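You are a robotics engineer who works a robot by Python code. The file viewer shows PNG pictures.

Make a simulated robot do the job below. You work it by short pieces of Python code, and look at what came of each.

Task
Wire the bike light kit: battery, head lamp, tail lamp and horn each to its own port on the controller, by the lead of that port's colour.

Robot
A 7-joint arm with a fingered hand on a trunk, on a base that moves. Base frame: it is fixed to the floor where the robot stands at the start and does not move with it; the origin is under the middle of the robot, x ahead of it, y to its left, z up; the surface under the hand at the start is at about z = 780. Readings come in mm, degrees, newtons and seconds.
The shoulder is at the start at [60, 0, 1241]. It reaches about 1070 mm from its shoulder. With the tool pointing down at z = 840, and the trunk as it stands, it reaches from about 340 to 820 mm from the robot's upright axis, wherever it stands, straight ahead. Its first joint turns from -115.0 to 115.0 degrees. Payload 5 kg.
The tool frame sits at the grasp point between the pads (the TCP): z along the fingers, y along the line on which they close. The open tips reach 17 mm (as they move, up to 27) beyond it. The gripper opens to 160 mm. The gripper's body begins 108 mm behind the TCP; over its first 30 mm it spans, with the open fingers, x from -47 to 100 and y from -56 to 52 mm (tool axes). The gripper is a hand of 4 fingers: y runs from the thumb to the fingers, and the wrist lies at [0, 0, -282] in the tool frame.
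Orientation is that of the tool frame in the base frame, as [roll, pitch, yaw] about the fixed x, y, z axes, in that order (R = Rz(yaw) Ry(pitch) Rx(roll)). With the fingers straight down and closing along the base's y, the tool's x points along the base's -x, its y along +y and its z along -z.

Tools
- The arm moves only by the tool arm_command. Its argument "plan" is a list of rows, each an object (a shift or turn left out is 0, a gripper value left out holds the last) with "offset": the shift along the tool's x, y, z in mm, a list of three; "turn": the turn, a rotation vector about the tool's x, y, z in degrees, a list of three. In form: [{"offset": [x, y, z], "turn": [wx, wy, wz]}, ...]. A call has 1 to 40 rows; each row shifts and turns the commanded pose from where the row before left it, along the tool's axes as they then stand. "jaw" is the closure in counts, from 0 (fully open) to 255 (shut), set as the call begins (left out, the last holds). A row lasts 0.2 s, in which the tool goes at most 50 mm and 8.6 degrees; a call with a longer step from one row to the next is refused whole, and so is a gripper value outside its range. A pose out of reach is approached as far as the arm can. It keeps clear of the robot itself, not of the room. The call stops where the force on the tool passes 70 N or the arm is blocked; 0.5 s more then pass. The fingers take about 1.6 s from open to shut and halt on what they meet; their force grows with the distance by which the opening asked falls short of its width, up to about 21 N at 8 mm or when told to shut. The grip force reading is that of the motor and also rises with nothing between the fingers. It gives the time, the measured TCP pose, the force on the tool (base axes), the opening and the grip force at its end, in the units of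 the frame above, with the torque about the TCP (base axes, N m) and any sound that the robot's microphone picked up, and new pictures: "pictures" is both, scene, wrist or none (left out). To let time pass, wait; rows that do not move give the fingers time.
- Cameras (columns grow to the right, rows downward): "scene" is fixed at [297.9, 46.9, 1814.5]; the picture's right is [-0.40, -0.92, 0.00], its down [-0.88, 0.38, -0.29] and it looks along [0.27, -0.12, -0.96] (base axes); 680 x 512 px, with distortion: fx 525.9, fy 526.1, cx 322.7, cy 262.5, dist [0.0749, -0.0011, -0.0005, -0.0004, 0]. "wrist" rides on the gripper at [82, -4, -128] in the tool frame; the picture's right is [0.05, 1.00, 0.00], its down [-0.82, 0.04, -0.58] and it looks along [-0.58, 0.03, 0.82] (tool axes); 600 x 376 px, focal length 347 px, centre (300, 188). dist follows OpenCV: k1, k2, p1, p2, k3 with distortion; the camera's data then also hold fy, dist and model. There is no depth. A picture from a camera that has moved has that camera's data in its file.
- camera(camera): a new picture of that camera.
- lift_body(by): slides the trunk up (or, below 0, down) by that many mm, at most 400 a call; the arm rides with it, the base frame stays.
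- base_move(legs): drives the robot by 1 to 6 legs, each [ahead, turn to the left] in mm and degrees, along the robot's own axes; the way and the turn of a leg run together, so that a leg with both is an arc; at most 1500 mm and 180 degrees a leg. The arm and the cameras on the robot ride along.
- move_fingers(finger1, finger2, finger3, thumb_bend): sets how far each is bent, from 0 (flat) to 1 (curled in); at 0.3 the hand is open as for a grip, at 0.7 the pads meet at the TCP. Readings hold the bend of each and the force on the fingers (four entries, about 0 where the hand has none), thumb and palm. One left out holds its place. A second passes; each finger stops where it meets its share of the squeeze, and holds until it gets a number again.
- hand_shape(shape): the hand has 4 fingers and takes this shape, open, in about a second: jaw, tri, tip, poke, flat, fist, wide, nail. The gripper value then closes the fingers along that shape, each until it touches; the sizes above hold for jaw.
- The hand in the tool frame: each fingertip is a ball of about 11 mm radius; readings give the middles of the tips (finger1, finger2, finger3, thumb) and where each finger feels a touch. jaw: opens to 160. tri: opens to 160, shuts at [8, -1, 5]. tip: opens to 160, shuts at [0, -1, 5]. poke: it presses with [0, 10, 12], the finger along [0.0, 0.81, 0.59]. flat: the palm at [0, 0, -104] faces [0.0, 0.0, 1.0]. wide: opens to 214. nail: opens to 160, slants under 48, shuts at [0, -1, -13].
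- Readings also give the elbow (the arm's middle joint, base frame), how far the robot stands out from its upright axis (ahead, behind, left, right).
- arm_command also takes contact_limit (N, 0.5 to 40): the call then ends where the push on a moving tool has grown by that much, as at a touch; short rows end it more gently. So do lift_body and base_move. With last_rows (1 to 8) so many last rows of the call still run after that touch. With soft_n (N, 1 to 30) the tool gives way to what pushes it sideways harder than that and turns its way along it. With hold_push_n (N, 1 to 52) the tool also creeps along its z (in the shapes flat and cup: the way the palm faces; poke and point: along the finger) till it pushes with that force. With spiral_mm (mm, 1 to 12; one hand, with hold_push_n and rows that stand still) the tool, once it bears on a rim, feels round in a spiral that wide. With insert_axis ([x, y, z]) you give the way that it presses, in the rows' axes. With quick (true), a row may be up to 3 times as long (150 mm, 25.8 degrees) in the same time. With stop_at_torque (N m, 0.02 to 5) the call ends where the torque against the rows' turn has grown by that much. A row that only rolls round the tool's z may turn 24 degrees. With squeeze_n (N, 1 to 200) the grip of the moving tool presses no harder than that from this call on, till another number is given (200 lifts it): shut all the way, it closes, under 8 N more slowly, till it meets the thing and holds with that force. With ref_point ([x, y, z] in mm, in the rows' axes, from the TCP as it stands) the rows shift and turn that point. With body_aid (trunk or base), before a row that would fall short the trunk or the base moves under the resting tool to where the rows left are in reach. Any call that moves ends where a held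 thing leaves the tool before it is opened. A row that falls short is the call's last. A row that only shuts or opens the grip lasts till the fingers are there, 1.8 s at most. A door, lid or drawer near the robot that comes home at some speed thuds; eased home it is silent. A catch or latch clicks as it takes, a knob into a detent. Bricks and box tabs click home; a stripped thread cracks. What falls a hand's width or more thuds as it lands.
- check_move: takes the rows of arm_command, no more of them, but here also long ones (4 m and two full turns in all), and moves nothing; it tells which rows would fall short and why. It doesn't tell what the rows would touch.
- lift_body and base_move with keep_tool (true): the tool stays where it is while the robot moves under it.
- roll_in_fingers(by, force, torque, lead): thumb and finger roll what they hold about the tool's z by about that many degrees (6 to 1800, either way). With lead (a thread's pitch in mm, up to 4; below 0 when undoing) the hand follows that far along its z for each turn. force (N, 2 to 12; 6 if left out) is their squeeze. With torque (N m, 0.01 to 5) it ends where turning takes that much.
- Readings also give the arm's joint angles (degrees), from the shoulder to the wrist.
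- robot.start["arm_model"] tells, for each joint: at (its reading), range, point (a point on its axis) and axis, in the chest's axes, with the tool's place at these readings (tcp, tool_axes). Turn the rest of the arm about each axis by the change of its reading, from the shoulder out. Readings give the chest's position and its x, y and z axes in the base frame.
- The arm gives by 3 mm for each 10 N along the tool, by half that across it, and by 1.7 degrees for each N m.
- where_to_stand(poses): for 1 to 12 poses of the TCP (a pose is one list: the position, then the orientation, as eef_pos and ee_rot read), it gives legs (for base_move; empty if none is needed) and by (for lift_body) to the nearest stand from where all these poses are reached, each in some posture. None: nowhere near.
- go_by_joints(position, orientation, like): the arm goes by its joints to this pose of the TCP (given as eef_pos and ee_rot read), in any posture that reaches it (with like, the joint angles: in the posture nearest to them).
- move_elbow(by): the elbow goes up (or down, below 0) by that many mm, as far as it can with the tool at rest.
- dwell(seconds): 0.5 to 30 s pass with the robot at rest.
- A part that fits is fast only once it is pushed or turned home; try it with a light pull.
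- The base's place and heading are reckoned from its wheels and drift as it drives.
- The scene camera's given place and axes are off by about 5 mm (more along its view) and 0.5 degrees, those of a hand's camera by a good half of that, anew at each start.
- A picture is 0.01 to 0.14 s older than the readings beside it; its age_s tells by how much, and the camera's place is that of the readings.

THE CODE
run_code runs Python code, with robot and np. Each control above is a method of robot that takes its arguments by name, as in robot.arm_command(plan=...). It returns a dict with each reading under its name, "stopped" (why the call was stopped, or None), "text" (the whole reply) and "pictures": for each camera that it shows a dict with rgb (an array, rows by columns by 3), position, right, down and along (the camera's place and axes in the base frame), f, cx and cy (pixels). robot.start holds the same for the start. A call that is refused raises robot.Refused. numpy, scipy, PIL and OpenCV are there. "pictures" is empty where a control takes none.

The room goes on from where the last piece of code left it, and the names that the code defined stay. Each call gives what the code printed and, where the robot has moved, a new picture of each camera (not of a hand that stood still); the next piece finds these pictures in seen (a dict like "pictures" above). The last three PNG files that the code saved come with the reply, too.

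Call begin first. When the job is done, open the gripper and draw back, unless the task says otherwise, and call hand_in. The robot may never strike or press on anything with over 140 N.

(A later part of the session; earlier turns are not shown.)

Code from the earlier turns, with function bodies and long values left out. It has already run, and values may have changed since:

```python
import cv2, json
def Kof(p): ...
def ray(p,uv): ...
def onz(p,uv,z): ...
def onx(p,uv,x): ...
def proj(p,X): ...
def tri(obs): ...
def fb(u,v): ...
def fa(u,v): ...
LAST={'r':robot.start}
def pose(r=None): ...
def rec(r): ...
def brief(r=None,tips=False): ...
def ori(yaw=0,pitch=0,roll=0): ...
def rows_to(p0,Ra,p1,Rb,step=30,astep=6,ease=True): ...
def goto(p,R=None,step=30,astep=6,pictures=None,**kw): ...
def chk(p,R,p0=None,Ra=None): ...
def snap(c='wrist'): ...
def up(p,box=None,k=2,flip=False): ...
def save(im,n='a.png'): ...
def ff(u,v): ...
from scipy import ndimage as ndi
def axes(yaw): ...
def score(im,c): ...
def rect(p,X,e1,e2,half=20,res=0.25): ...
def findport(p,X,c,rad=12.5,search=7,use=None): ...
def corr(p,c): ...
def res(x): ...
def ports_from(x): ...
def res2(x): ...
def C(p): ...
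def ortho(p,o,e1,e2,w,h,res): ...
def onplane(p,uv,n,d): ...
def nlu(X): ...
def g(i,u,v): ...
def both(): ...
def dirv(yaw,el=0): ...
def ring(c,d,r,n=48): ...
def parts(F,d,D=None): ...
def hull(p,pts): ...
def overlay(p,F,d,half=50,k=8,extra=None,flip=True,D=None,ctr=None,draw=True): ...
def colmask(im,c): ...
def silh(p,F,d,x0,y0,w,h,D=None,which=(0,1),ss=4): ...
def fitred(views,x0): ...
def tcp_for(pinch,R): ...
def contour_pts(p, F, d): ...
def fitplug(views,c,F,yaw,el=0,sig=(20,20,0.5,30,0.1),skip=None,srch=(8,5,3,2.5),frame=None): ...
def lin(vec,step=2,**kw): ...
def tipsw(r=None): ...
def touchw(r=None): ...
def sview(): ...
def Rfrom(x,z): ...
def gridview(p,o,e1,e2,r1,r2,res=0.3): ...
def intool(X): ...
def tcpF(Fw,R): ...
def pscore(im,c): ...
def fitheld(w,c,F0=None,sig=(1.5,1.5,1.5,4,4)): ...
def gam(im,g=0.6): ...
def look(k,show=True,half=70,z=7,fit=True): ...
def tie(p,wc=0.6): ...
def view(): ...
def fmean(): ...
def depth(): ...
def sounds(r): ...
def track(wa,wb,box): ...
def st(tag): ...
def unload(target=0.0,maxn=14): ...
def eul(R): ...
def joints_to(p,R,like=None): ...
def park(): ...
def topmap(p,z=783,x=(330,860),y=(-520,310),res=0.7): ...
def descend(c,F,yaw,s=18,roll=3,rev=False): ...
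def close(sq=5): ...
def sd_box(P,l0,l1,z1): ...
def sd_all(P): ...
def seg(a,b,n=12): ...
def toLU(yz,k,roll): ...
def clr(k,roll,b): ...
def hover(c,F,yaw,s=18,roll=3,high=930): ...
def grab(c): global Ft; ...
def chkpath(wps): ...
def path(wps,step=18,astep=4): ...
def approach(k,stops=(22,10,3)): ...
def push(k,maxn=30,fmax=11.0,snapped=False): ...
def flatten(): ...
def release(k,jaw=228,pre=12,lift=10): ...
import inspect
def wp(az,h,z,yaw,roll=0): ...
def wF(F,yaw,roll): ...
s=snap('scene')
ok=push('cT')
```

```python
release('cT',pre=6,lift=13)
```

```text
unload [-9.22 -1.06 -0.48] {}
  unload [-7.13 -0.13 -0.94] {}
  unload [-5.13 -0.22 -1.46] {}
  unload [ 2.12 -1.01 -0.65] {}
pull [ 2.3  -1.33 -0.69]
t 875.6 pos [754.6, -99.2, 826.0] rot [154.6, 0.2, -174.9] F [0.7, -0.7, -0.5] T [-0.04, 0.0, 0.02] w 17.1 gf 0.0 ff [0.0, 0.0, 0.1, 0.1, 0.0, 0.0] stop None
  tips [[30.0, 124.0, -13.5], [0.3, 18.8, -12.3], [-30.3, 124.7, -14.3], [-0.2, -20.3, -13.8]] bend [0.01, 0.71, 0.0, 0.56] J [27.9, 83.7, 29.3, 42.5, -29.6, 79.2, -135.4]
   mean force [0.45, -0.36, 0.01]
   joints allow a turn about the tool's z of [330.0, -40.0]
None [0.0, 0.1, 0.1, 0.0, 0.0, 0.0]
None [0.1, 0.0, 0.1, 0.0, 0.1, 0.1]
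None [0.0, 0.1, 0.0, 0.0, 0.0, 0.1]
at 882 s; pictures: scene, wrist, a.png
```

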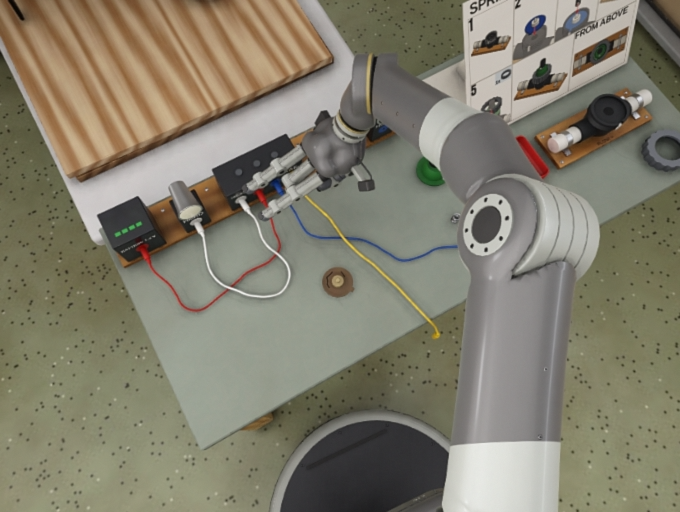

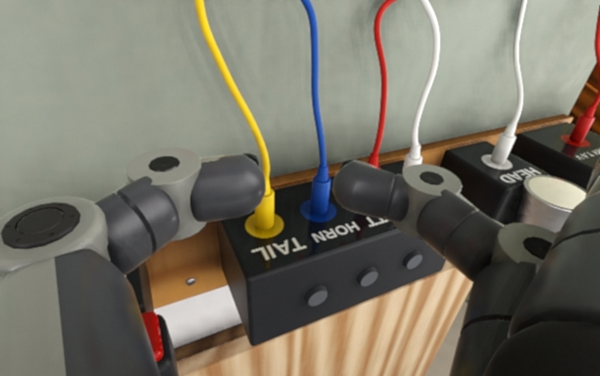

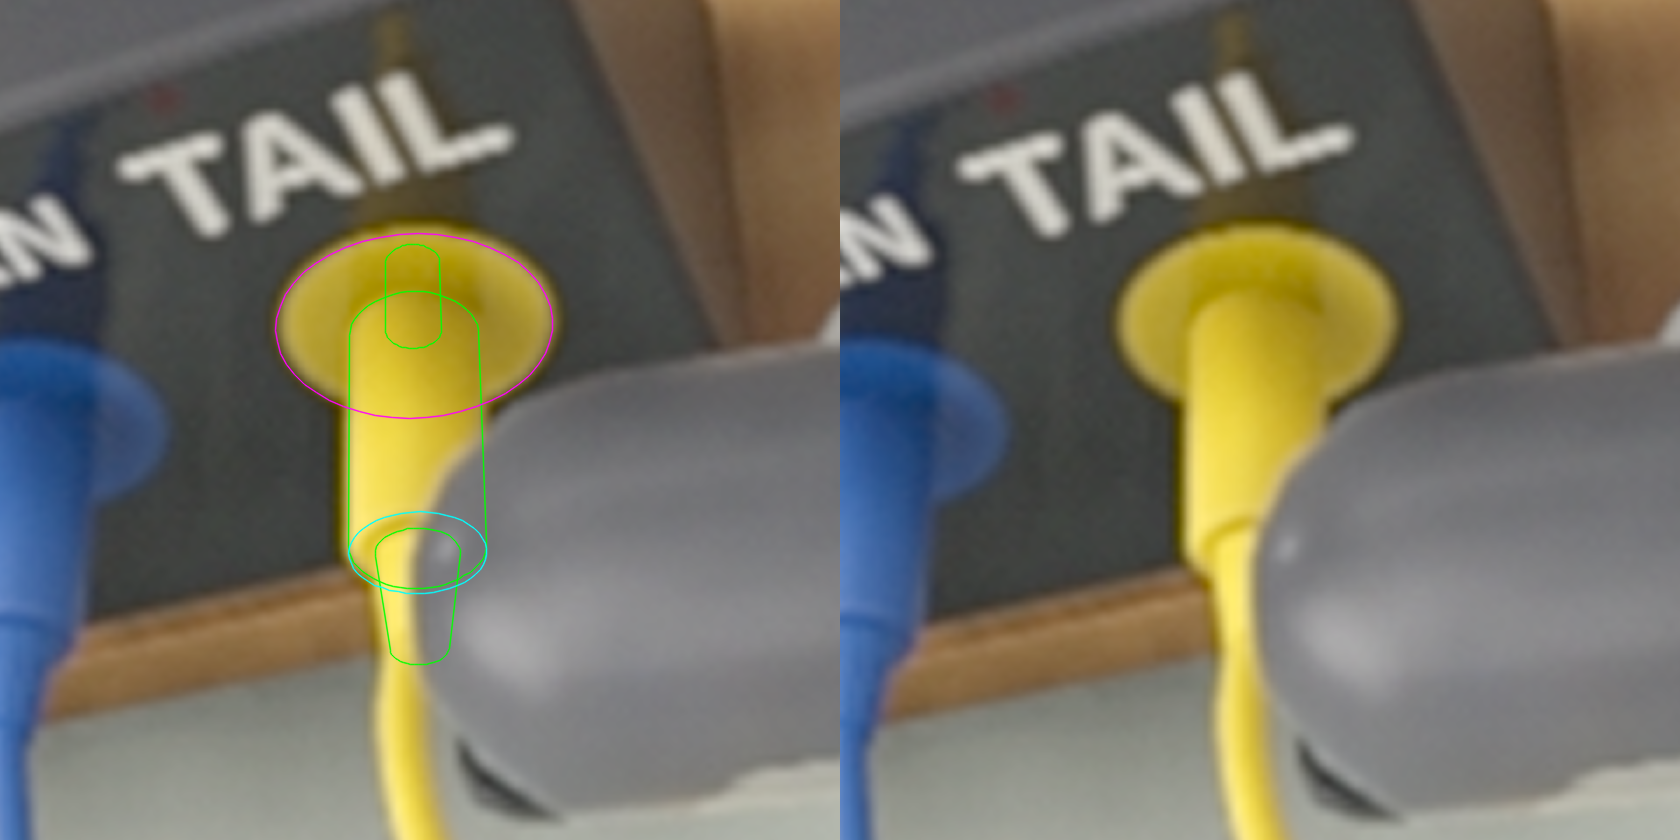

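```python
W=[([660,-130,930],ori(0,0,10)),([540,-140,930],ori(-35,0,0)),([400,-140,900],ori(-90,0,0)),([375,-160,860],ori(-90,0,0))]
print(chkpath(W)); r=path(W,step=22,astep=5); brief(r,True)
r=rec(robot.dwell(seconds=1))
v1=view(); save(up(v1,k=2),'w.png')
s=snap('scene'); save(up(s,(300,180,520,400),4),'s.png')
```

```text
every row is in reach
t 888.3 pos [375.1, -160.4, 860.1] rot [179.9, 0.0, 90.1] F [0.0, 0.4, 0.0] T [0.04, 0.04, 0.0] w 26.0 gf 0.1 ff [0.0, 0.0, 0.0, 0.1, 0.0, 0.0] stop None
  tips [[29.3, 124.2, -15.4], [-0.1, 23.9, -12.3], [-30.3, 124.7, -14.3], [-0.2, -26.3, -13.9]] bend [0.01, 0.69, 0.01, 0.53] J [27.1, 36.8, 0.1, 136.0, -2.3, 8.0, -28.8]
   joints allow a turn about the tool's z of [280.0, -200.0]
at 889 s; pictures: scene, wrist, w.png, s.png
```

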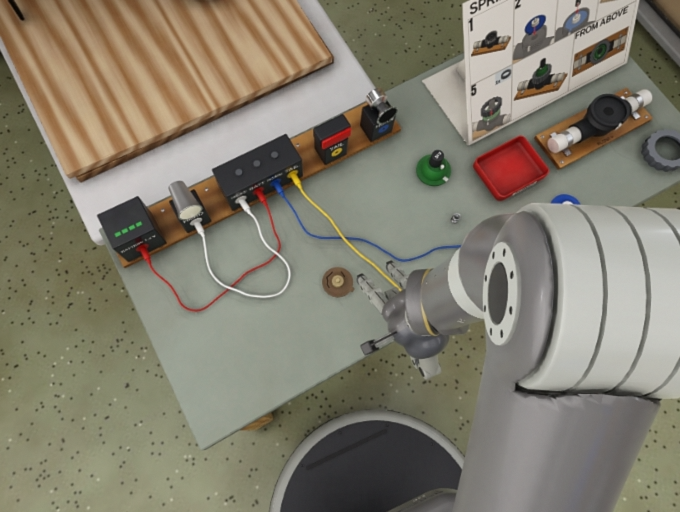

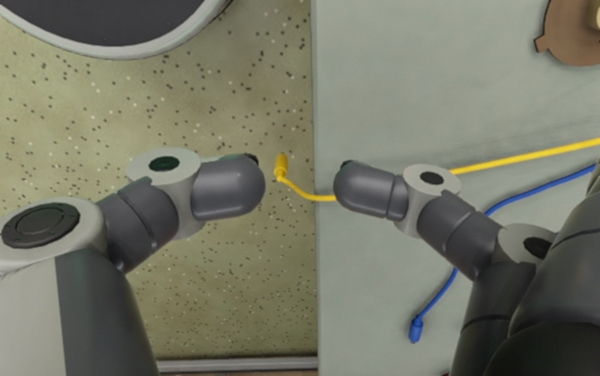

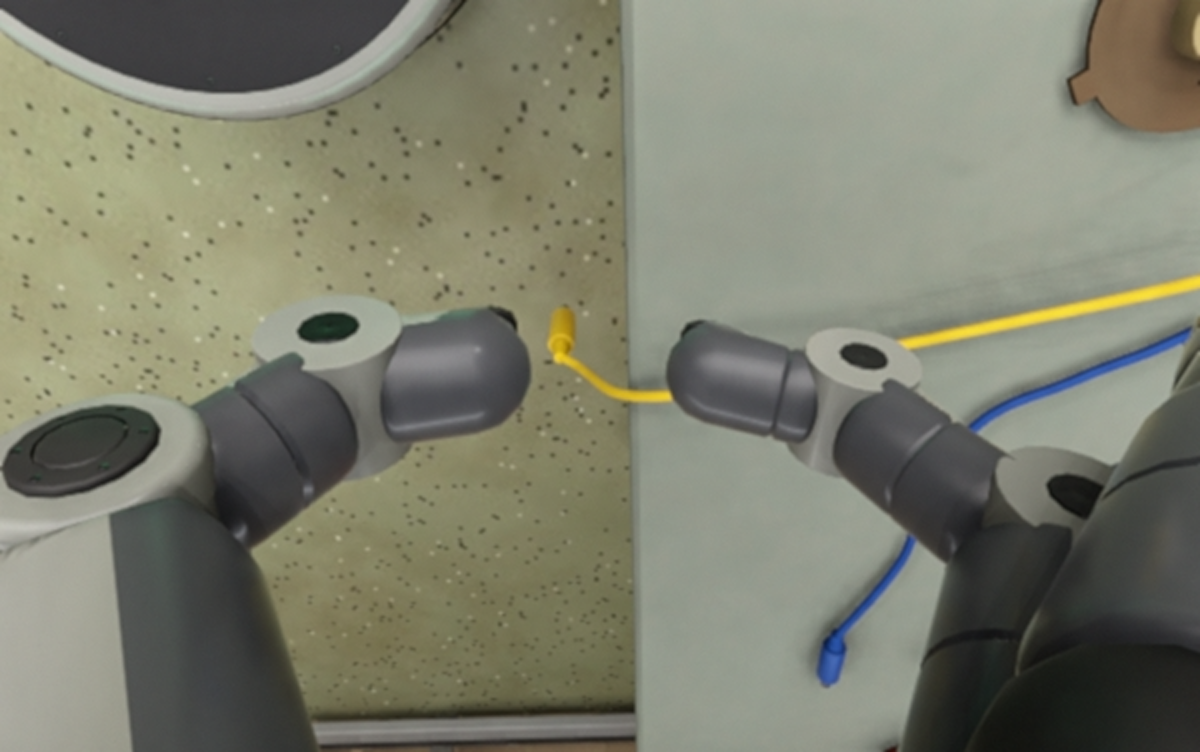

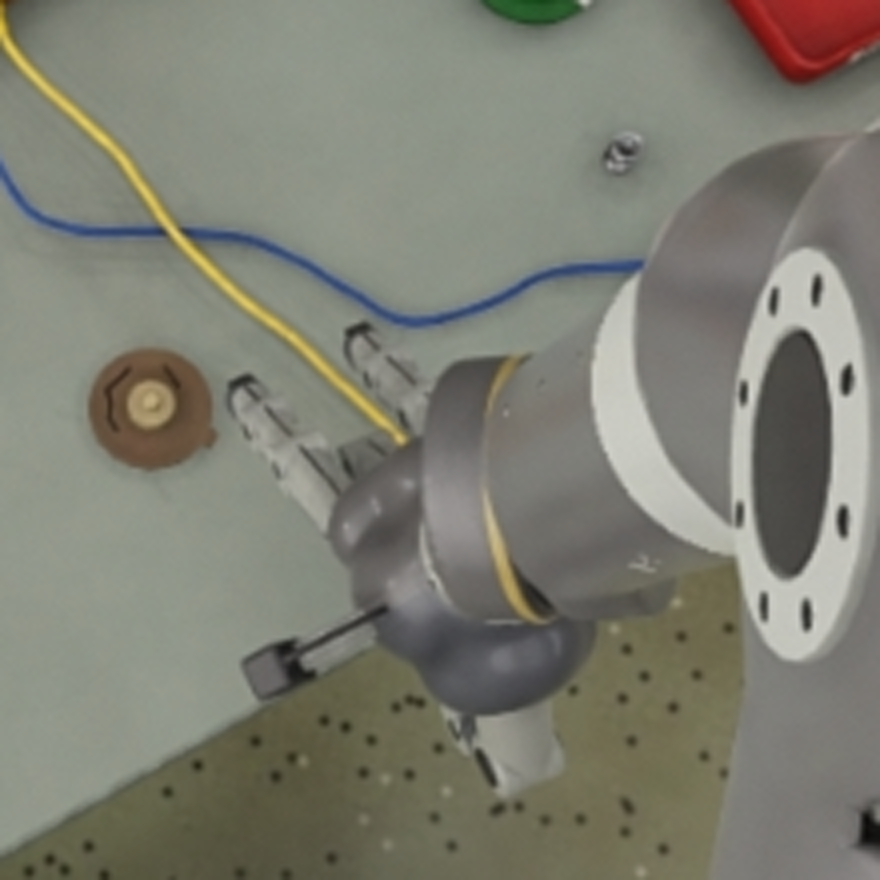

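```python
r=goto([372,-80,860],ori(-90,0,0),step=15); r=rec(robot.dwell(seconds=1)); v2=view()
r=goto([372,-215,860],ori(-90,0,0),step=15); r=rec(robot.dwell(seconds=1)); v3=view()
r=rec(robot.arm_command(plan=[{}]*6,jaw=255,squeeze_n=10)); r=rec(robot.dwell(seconds=1)); brief(r,True); v4=view()
save(np.hstack([up(v2,(200,100,440,340),4),up(v3,(200,0,440,240),4)]),'a.png'); save(up(v4,(220,110,380,250),6),'b.png')
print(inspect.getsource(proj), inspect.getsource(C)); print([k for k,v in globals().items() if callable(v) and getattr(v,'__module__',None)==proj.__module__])
```

```text
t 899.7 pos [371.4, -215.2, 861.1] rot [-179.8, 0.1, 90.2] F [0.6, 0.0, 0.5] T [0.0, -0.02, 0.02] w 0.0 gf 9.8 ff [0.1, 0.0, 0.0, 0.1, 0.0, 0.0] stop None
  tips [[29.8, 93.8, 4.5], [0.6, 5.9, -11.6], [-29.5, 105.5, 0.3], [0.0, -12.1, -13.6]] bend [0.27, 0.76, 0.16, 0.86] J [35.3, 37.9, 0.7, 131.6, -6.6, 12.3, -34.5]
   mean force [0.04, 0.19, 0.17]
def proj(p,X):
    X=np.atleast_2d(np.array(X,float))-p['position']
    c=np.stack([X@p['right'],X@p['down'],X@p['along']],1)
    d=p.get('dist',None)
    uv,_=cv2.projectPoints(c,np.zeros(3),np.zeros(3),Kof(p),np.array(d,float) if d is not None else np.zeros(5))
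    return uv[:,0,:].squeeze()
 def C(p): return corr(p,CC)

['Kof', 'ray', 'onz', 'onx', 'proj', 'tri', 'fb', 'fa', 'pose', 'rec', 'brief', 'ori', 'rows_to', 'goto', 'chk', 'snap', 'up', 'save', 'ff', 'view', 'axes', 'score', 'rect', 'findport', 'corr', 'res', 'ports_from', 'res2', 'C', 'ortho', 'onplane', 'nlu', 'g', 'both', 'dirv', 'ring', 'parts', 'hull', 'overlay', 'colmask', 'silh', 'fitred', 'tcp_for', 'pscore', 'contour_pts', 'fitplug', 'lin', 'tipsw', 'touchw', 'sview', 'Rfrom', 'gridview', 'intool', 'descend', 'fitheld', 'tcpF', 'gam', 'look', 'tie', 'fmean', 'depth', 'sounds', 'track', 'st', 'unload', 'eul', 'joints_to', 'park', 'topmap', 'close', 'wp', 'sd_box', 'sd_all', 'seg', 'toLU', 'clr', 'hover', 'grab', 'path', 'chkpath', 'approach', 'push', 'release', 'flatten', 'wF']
at 900 s; pictures: scene, wrist, a.png, b.png
```

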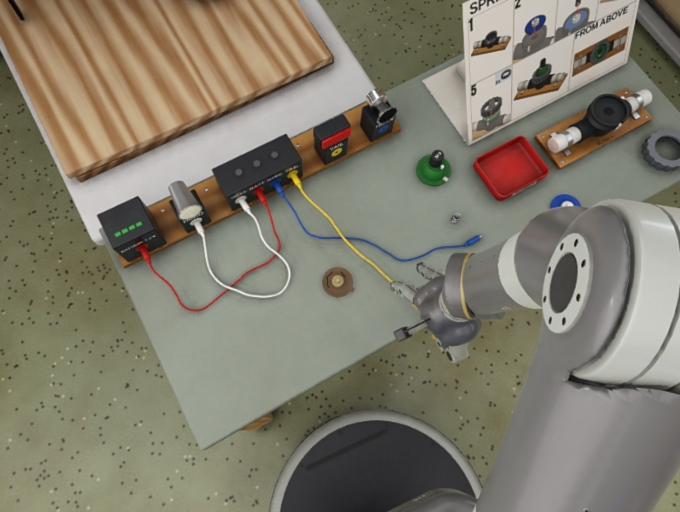

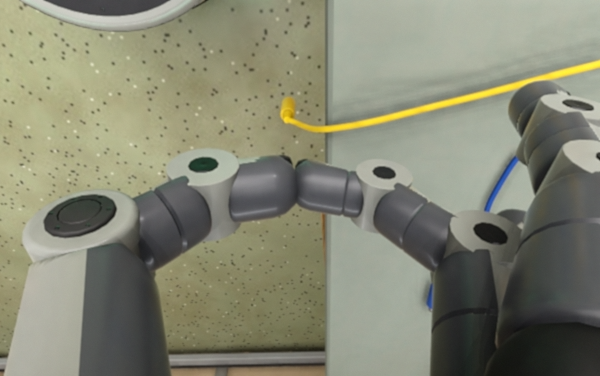

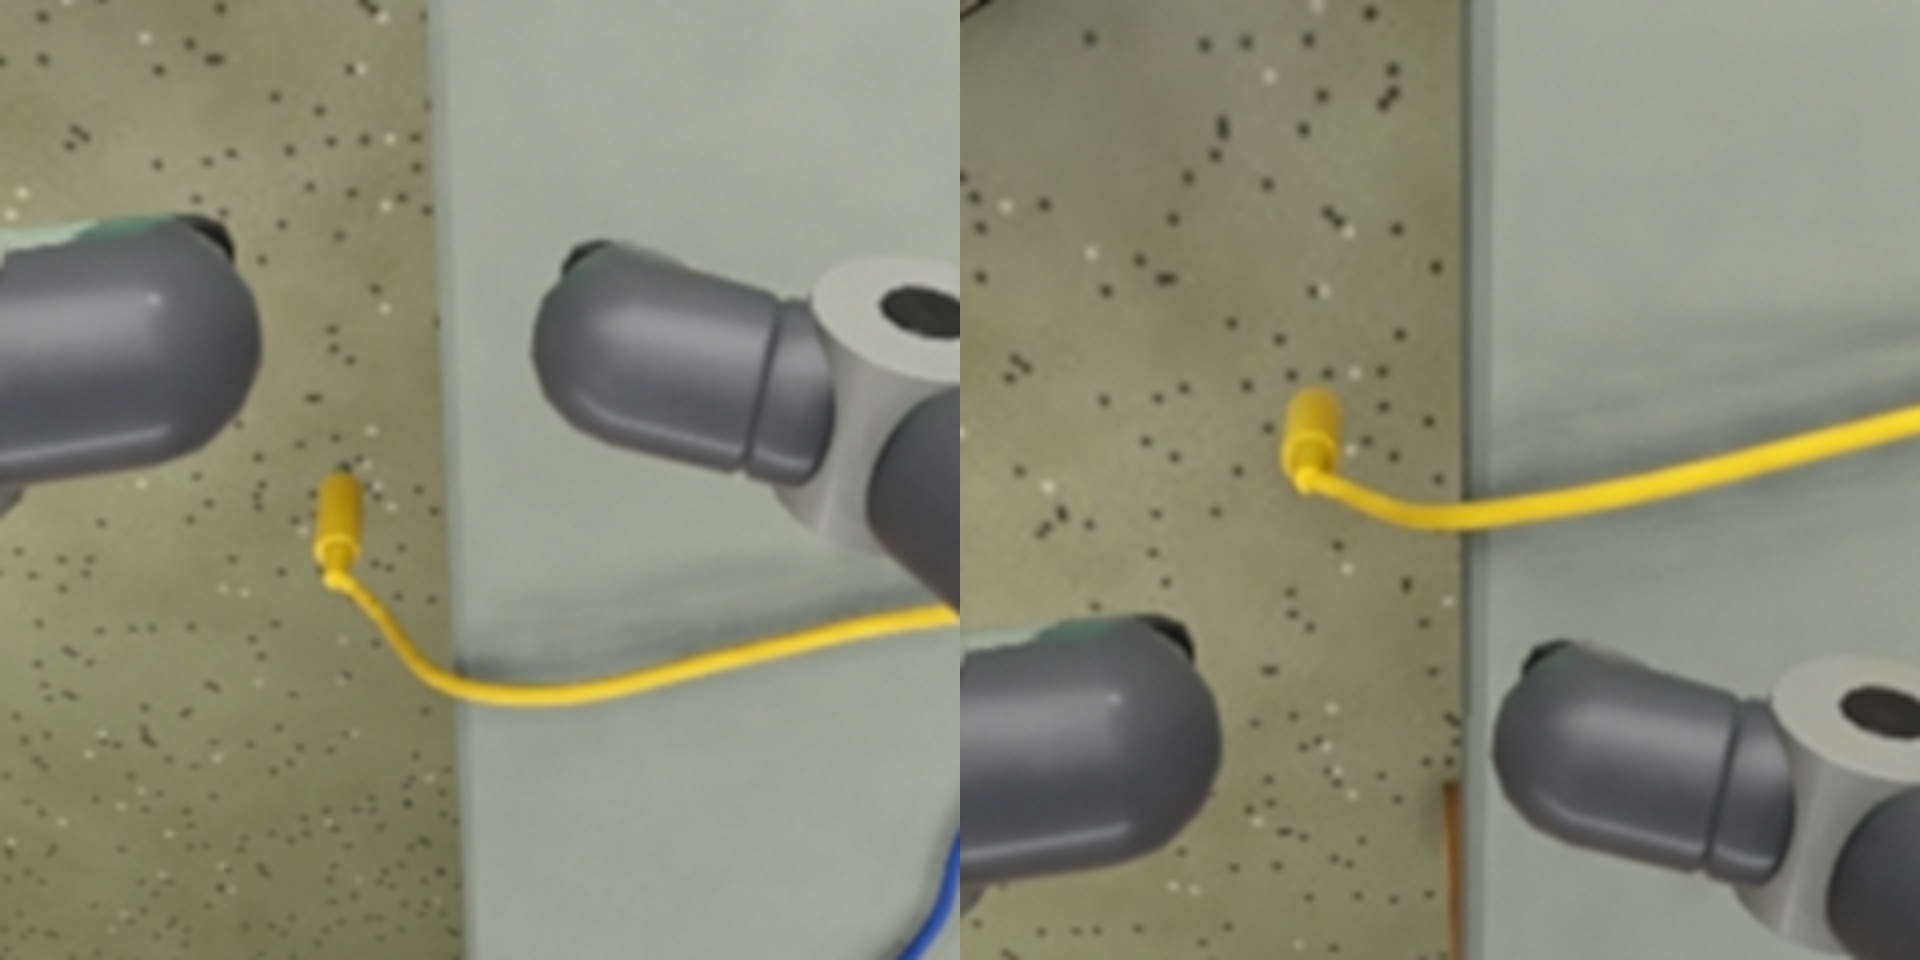

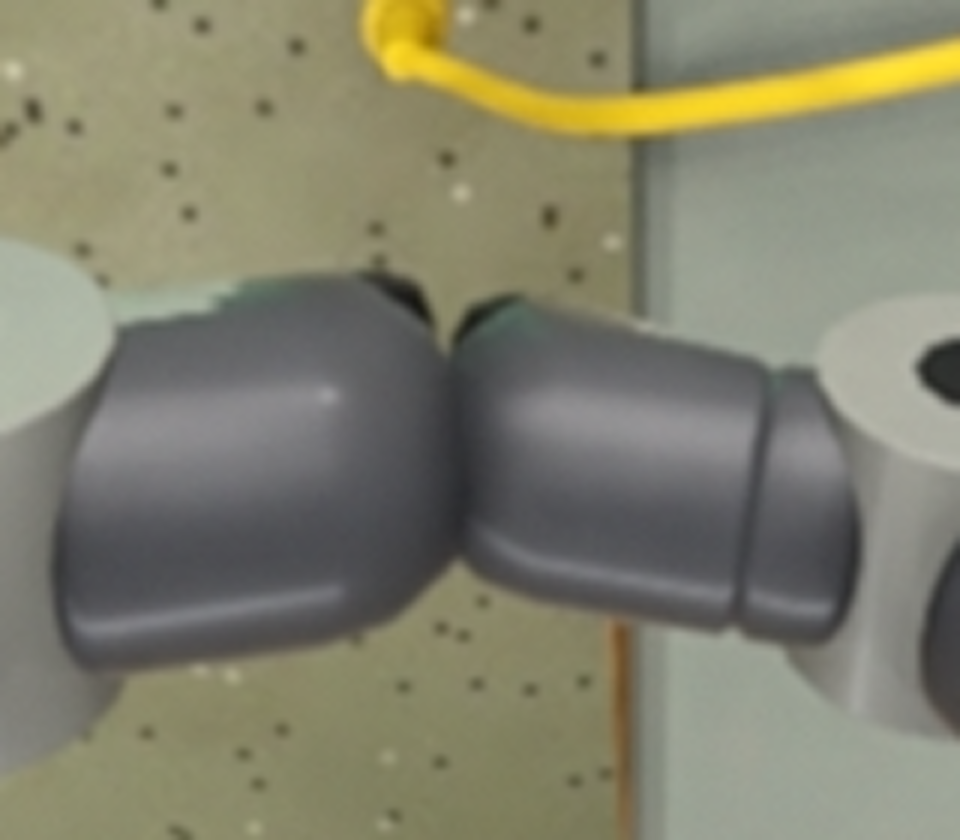

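```python
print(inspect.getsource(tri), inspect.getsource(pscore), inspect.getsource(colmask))
def cordpts(p,c='y',cols=range(340,598,12)):
    sc=ndi.gaussian_filter(pscore(p['rgb'],c),0.7);out=[]
    for u in cols:
        col=sc[:,u];k=np.argmax(col)
        if col[k]<0.5*sc.max() or k<8 or k>367: continue
        ww=np.clip(col[k-7:k+8]-0.5*col[k],0,None);out.append((u,(np.arange(k-7,k+8)*ww).sum()/ww.sum(),(col[k-7:k+8]>0.5*col[k]).sum()))
    return np.array(out)
P3=cordpts(v3,cols=range(296,598,10));P2=cordpts(v2,cols=range(286,598,2));P1=cordpts(v1,cols=range(286,598,2))
c3,c2,c1=C(v3),C(v2),C(v1)
CORD=[]
for u,v,wd in P3:
    zs=np.arange(690,840,0.5);X=np.array([onz(c3,(u,v),z) for z in zs]);res_=[]
    for cc,PP in ((c2,P2),(c1,P1)):
        q=proj(cc,X);d=np.array([np.min(np.hypot(PP[:,0]-a,PP[:,1]-b)) for a,b in q]);k=np.argmin(d);res_.append((np.round(X[k],1),round(d[k],1)))
    print(u,wd,res_)
    if res_[0][1]<1.3: CORD.append(res_[0][0])
print('plug rear',tri([(c2,(200+337/4,100+552/4)),(c3,(200+(1311-960)/4,452/4))]))
print('plug front',tri([(c2,(200+340/4,100+488/4)),(c3,(200+(1315-960)/4,410/4))]))
print('edge',onz(c3,(200+(1490-960)/4,100),780),onz(c3,(200+(1490-960)/4,150),780))
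```

```text
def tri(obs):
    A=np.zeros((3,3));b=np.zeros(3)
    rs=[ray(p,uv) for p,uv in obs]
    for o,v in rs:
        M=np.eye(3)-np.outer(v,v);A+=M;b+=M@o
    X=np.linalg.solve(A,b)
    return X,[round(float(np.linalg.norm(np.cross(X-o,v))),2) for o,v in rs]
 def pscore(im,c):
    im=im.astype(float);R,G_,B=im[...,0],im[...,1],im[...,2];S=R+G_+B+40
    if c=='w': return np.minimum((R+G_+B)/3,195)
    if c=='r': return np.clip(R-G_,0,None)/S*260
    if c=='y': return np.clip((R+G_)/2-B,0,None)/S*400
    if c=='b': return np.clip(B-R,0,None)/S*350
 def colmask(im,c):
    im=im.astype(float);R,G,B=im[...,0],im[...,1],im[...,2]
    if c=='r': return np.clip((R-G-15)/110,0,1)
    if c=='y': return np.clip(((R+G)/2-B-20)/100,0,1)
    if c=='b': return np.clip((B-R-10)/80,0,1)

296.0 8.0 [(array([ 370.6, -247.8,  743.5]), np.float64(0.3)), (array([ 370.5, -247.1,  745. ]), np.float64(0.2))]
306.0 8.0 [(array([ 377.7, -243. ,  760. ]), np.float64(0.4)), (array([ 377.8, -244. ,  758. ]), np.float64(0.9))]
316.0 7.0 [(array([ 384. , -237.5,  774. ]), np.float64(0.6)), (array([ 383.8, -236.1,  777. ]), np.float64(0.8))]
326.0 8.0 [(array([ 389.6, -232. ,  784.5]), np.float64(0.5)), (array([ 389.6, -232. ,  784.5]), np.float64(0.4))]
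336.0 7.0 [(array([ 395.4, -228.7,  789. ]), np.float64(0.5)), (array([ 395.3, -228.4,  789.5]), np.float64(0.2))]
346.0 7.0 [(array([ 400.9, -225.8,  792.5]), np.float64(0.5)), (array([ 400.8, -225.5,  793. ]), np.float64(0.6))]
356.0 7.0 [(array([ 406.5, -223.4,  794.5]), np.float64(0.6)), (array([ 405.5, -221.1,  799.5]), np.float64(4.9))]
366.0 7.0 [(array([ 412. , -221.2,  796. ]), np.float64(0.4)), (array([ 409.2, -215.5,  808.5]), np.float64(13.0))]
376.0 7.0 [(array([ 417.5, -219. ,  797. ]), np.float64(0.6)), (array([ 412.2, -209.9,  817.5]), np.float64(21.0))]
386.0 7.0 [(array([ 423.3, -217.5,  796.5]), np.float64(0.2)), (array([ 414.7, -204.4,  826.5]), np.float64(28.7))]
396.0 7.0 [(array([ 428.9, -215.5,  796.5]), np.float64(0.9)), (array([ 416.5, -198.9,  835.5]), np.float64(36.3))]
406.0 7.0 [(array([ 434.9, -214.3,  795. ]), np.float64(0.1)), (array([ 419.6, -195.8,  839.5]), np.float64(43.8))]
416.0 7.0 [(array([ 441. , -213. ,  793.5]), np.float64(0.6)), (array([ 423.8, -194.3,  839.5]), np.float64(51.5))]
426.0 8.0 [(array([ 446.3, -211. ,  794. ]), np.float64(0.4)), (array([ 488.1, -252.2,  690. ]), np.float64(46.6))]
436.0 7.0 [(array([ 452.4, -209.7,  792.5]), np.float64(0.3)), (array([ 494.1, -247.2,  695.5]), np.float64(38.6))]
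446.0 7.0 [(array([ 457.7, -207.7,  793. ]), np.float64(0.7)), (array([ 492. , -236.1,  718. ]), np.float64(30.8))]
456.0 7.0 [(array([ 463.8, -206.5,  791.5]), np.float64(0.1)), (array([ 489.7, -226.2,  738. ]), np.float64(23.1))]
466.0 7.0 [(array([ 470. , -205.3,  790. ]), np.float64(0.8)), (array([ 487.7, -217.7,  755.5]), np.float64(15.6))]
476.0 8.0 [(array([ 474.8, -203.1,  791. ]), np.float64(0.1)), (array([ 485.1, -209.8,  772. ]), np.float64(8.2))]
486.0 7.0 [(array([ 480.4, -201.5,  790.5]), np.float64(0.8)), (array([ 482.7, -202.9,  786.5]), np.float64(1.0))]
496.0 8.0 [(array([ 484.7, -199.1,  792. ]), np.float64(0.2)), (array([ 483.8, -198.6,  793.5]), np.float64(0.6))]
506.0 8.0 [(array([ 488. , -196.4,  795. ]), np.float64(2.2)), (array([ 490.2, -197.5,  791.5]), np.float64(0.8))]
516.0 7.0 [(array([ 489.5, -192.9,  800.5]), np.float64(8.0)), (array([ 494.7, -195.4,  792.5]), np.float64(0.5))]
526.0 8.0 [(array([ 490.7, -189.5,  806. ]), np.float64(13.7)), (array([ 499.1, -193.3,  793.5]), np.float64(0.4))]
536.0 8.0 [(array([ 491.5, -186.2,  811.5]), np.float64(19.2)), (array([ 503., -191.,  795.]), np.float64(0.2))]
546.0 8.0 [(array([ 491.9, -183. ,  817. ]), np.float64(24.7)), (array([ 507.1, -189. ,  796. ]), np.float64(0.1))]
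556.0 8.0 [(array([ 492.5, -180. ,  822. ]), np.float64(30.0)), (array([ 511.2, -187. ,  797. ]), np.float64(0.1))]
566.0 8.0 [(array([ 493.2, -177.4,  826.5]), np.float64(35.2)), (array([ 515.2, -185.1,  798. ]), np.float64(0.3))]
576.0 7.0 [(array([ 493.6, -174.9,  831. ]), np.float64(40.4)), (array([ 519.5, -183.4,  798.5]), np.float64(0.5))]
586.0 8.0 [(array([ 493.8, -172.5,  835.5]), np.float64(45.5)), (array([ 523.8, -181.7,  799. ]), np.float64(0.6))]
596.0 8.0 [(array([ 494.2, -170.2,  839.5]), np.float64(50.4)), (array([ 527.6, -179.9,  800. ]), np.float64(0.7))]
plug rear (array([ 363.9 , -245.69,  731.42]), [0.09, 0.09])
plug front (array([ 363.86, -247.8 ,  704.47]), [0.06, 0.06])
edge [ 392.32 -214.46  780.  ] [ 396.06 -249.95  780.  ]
at 900 s; pictures: none, as the robot has not moved
```

```python
r=rec(robot.arm_command(plan=[{}]*4,jaw=212))
Pc=np.array([421.,-218.0,796.7]); Rg=ori(-161,0,10); gt=np.array([0,-1.5,-9.])
pg=Pc-Rg.apply(gt); print(pg)
W=[([410,-215,870],ori(-125,0,4)),(pg+[0,0,60],Rg),(pg+[0,0,25],Rg)]
print(chkpath(W+[(pg,Rg)])); r=path(W,step=12,astep=5); brief(r,True); print(np.round(tipsw(),1))
r=rec(robot.dwell(seconds=0.5)); w=view(); cw=C(w); im=w['rgb'].copy(); im=up(im,k=3)
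for X in CORD:
    q=proj(cw,X); cv2.circle(im,(int(q[0]*3+1),int(q[1]*3+1)),3,(255,0,0),-1)
q=proj(cw,Pc); cv2.circle(im,(int(q[0]*3+1),int(q[1]*3+1)),6,(0,0,255),2)
save(im,'a.png')
```

```text
[ 421.99 -220.87  788.1 ]
every row is in reach
t 905.9 pos [421.9, -222.2, 814.0] rot [170.0, -0.2, 18.8] F [-1.0, 0.4, -0.1] T [0.02, -0.01, -0.01] w 27.1 gf 0.2 ff [0.0, 0.0, 0.0, 0.1, 0.1, 0.1] stop None
  tips [[30.7, 124.4, -14.9], [0.1, 24.1, -12.2], [-30.5, 125.1, -14.9], [-0.1, -26.4, -13.7]] bend [0.01, 0.69, 0.01, 0.54] J [18.8, 46.9, -8.5, 127.8, 33.5, -2.0, 14.4]
   joints allow a turn about the tool's z of [210.0, -360.0]
[[ 489.5 -325.9  850.4]
 [ 428.9 -242.6  830.2]
 [ 431.8 -346.2  850.3]
 [ 412.6 -195.4  822.9]]
at 906 s; pictures: scene, wrist, a.png
```

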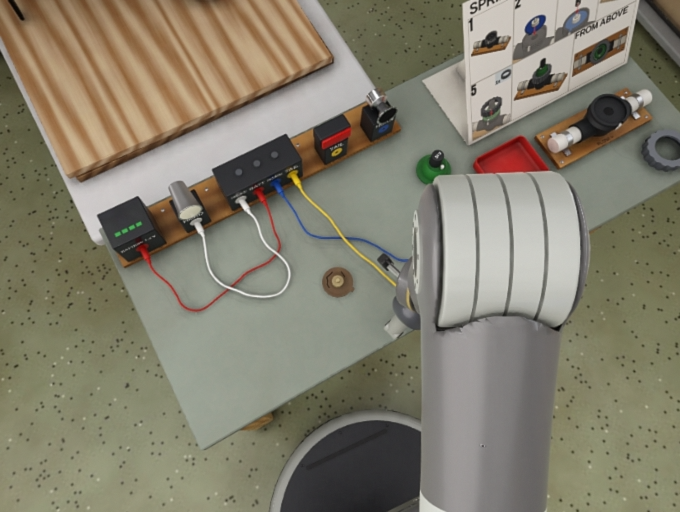

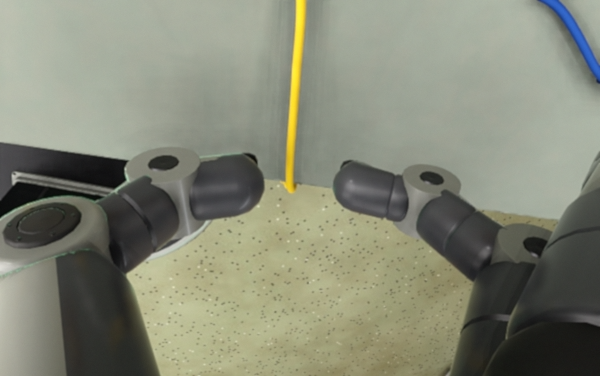

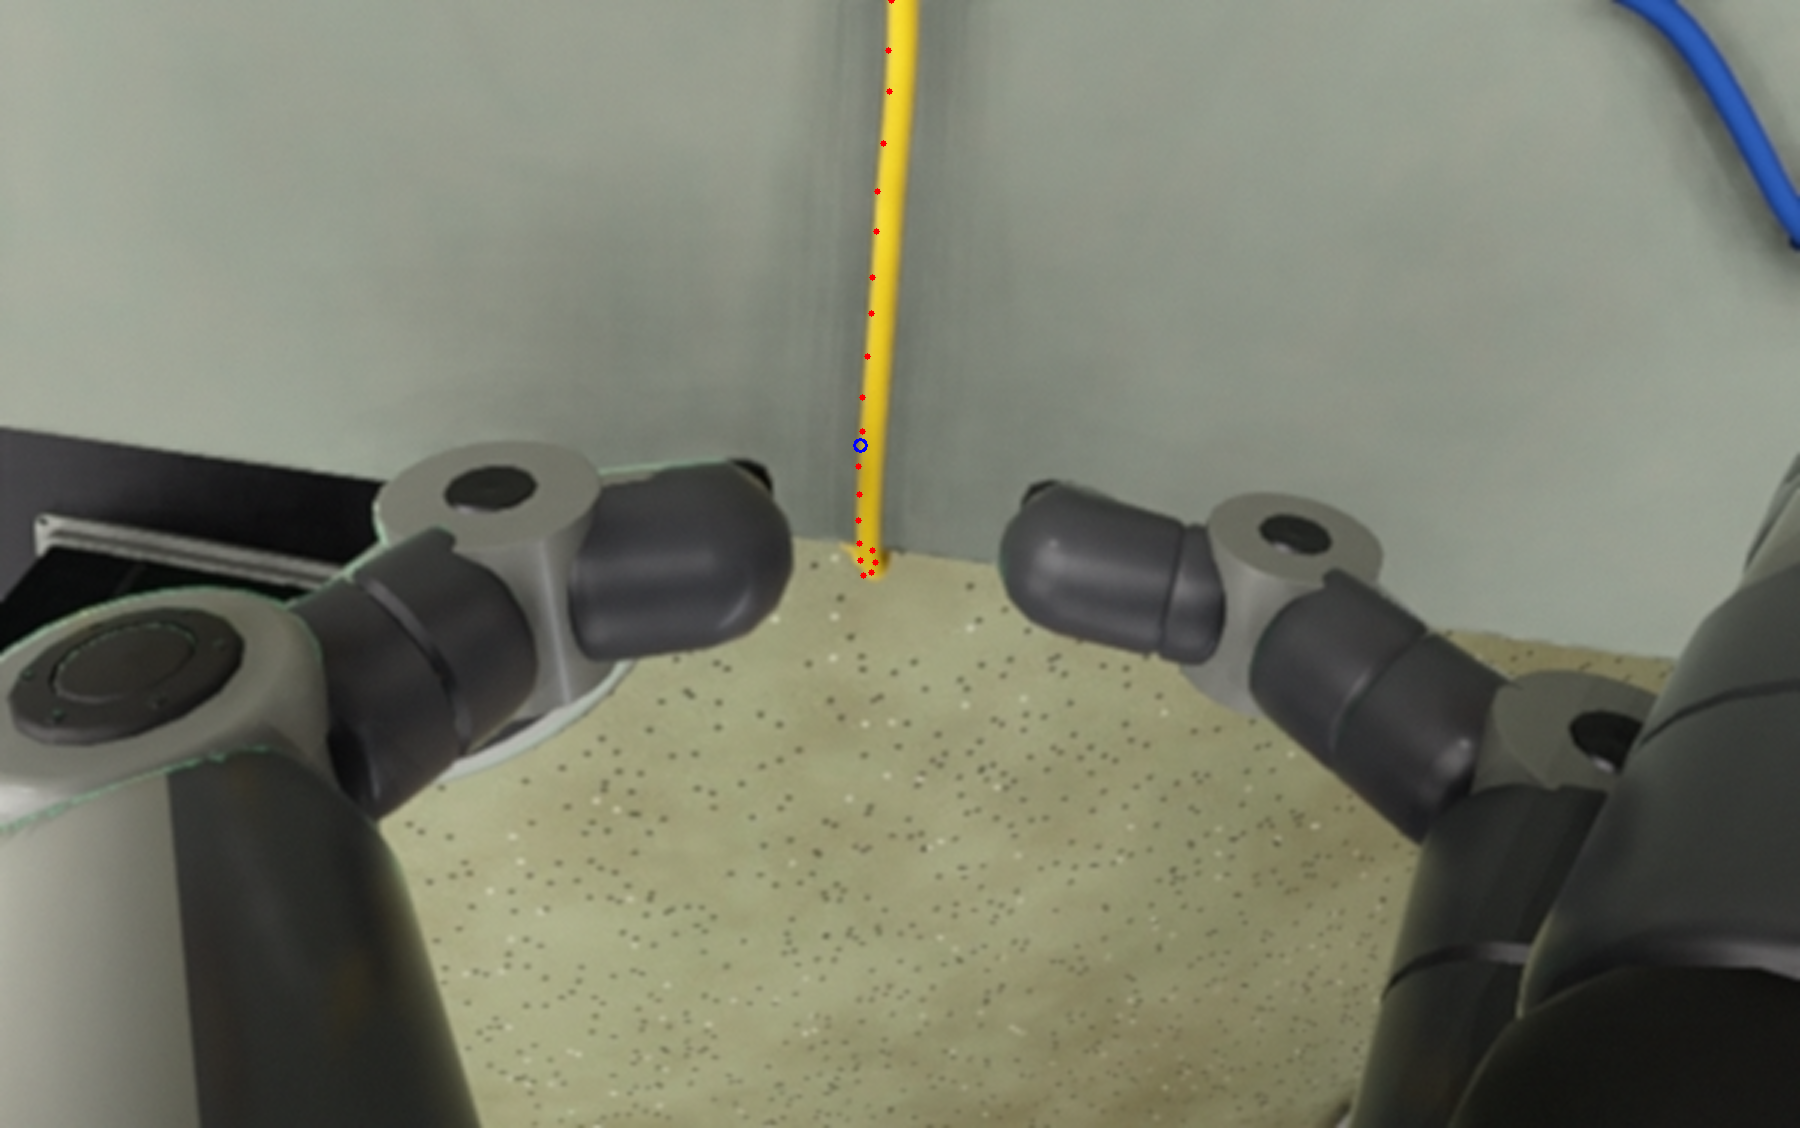

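```python
pg2=pg+Rg.apply([0,1.5,0]); pg2[2]=pg[2]-0.5
r=goto(pg2,Rg,step=3,contact_limit=2); brief(r,True)
w0=view()
r=rec(robot.arm_command(plan=[{}]*10,jaw=255,squeeze_n=6)); r=rec(robot.dwell(seconds=1)); brief(r,True)
w=view(); save(np.hstack([up(w0,(200,60,400,260),4),up(w,(200,60,400,260),4)]),'a.png')
```

```text
goto err 3.3 0.4
t 909.1 pos [423.6, -222.2, 784.5] rot [170.1, -0.3, 18.8] F [0.2, 0.0, 0.2] T [-0.03, 0.01, -0.01] w 27.1 gf 0.1 ff [0.0, 0.0, 0.0, 0.0, 0.0, 0.1] stop None
  tips [[30.7, 124.4, -14.9], [0.1, 24.1, -12.2], [-30.5, 125.1, -14.9], [-0.1, -26.4, -13.7]] bend [0.01, 0.69, 0.01, 0.54] J [21.3, 51.3, -5.8, 125.7, 33.8, -5.4, 15.4]
   joints allow a turn about the tool's z of [200.0, -360.0]
t 913.7 pos [423.5, -222.2, 784.5] rot [170.1, -0.3, 18.8] F [0.9, 0.3, 0.0] T [-0.02, -0.01, -0.01] w 0.0 gf 5.9 ff [0.0, 0.0, 0.0, 0.0, 0.0, 0.0] stop None
  tips [[29.5, 94.7, 5.1], [0.0, 6.2, -10.6], [-30.2, 93.9, 5.0], [0.0, -12.4, -12.5]] bend [0.27, 0.76, 0.27, 0.85] J [21.3, 51.3, -5.8, 125.7, 33.8, -5.4, 15.4]
   mean force [0.04, -0.07, -0.26]
at 914 s; pictures: scene, wrist, a.png
```

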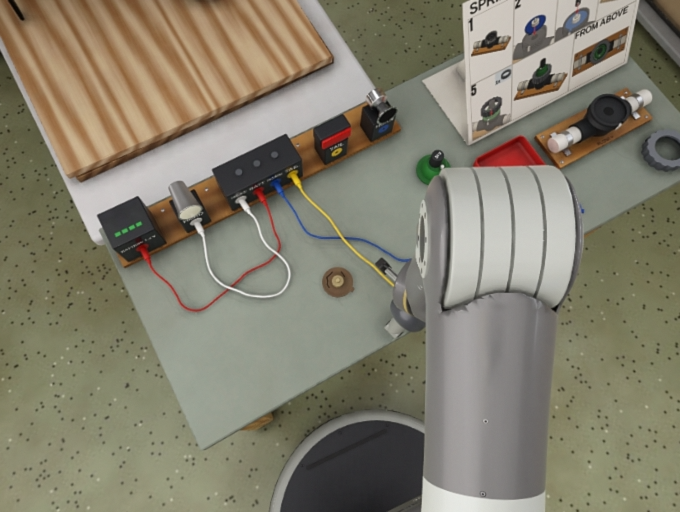

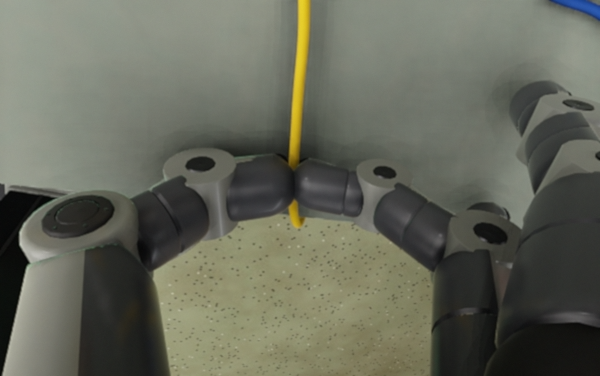

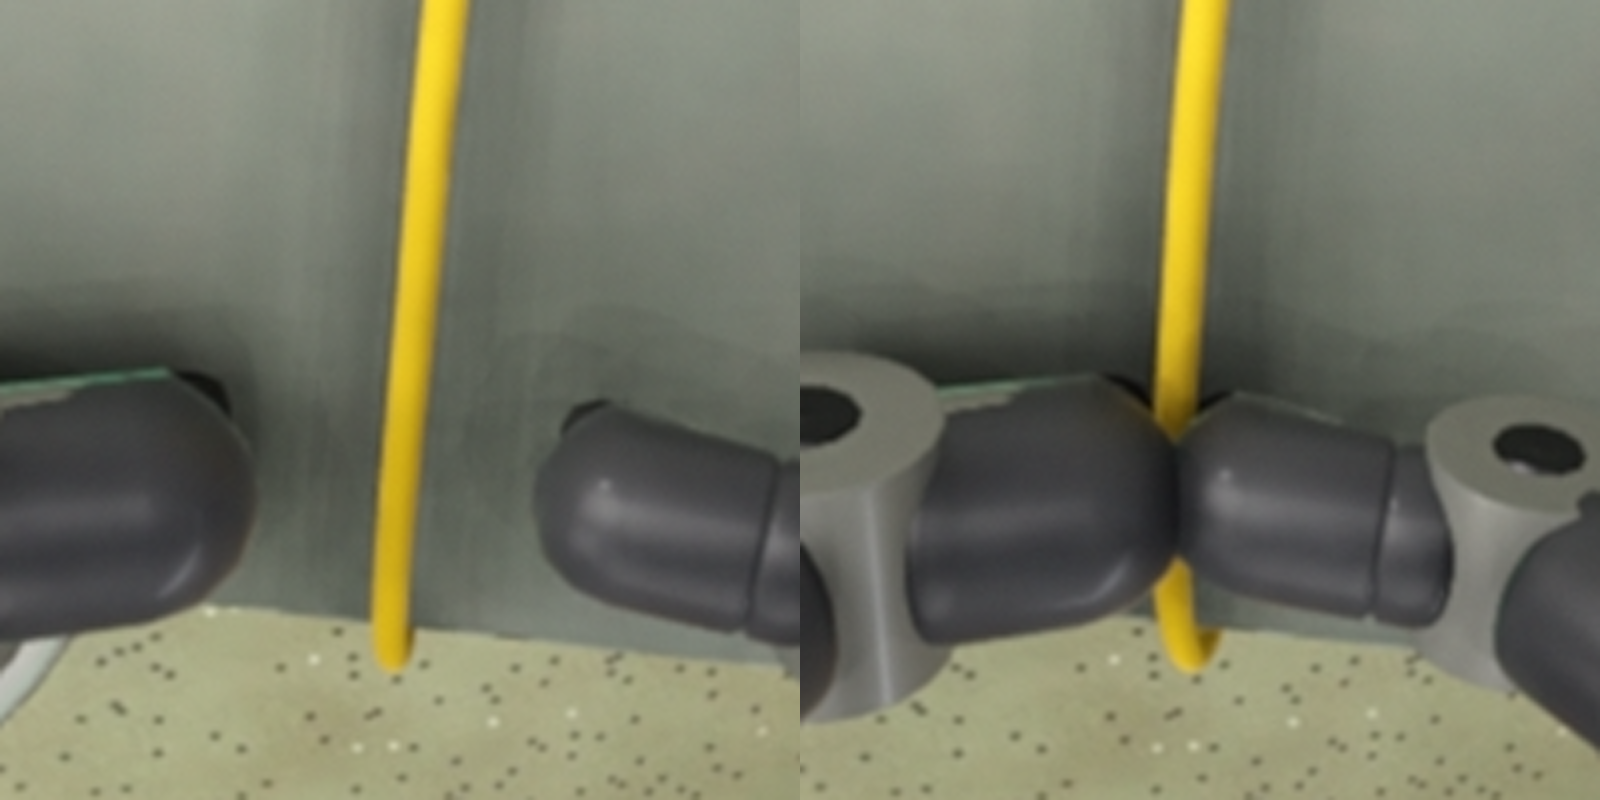

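```python
r=lin([2,2,25],3,contact_limit=2); r=rec(robot.dwell(seconds=0.5)); brief(r,True)
w1=view(); save(np.hstack([up(w,(200,60,400,260),4),up(w1,(200,60,400,260),4)]),'a.png')
```

```text
t 916.7 pos [424.1, -218.7, 809.6] rot [170.0, -0.3, 18.8] F [-0.1, 0.0, -0.5] T [0.01, -0.02, 0.02] w 0.0 gf 5.8 ff [0.0, 0.0, 0.0, 0.1, 0.0, 0.0] stop None
  tips [[29.5, 94.7, 5.1], [0.0, 6.2, -10.6], [-30.2, 93.9, 5.0], [0.0, -12.4, -12.5]] bend [0.27, 0.76, 0.27, 0.85] J [18.4, 47.5, -8.4, 127.2, 33.7, -2.0, 14.8]
   mean force [0.33, -0.13, -0.17]
at 917 s; pictures: scene, wrist, a.png
```

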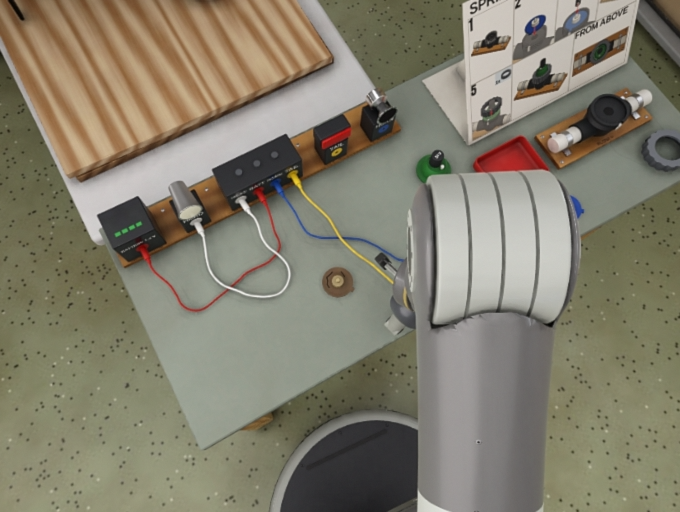

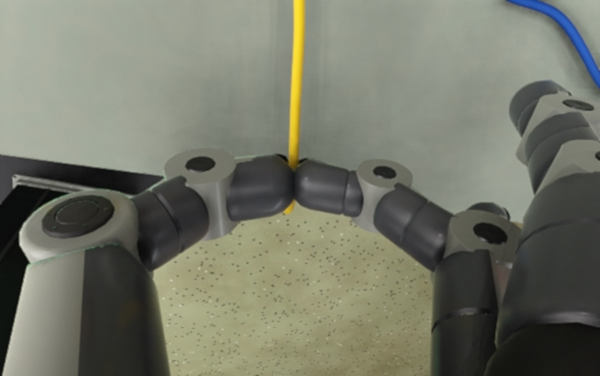

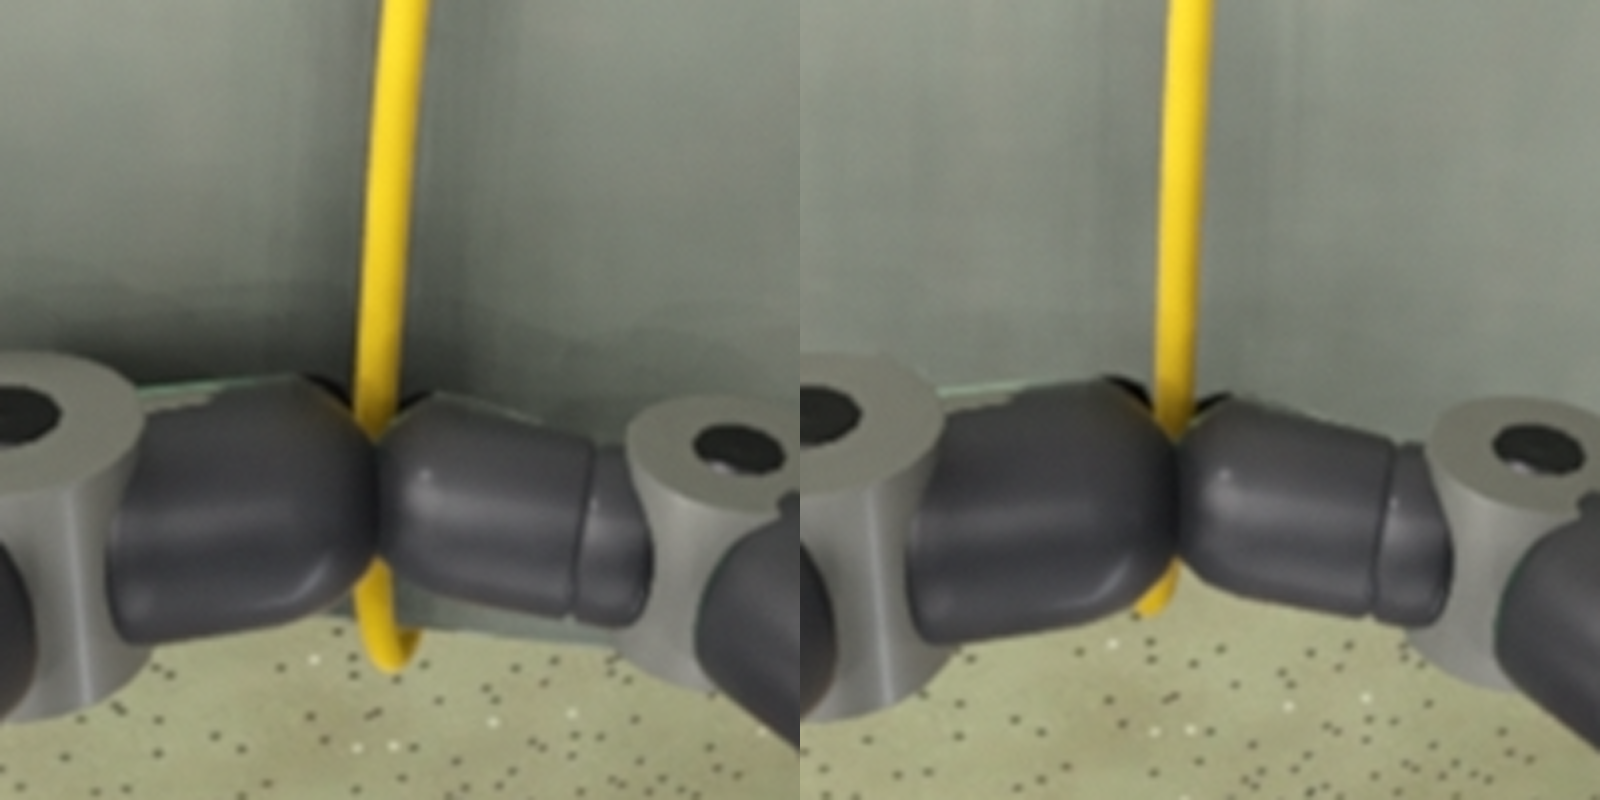

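```python
Rg=ori(-165,0,5)
r=goto([432,-208,885],Rg,step=5,astep=1,contact_limit=2); brief(r)
w1=view()
r=goto([452,-205,950],Rg,step=5,contact_limit=2); r=rec(robot.dwell(seconds=1)); brief(r)
w2=view(); save(np.hstack([up(w1,(200,0,400,260),3),up(w2,(200,0,400,260),3)]),'a.png')
```

```text
t 921.1 pos [432.6, -208.7, 885.2] rot [174.7, 0.3, 15.4] F [-0.2, 0.0, 0.2] T [0.0, 0.02, -0.01] w 0.0 gf 6.0 ff [0.0, 0.0, 0.0, 0.0, 0.1, 0.1] stop None
   joints allow a turn about the tool's z of [210.0, -270.0]
t 926.0 pos [452.0, -204.7, 950.8] rot [175.2, 0.2, 15.0] F [0.5, 0.7, -0.7] T [0.0, 0.02, -0.02] w 0.0 gf 6.0 ff [0.0, 0.0, 0.0, 0.0, 0.1, 0.0] stop None
   mean force [0.07, -0.19, -0.01]
at 926 s; pictures: scene, wrist, a.png
```

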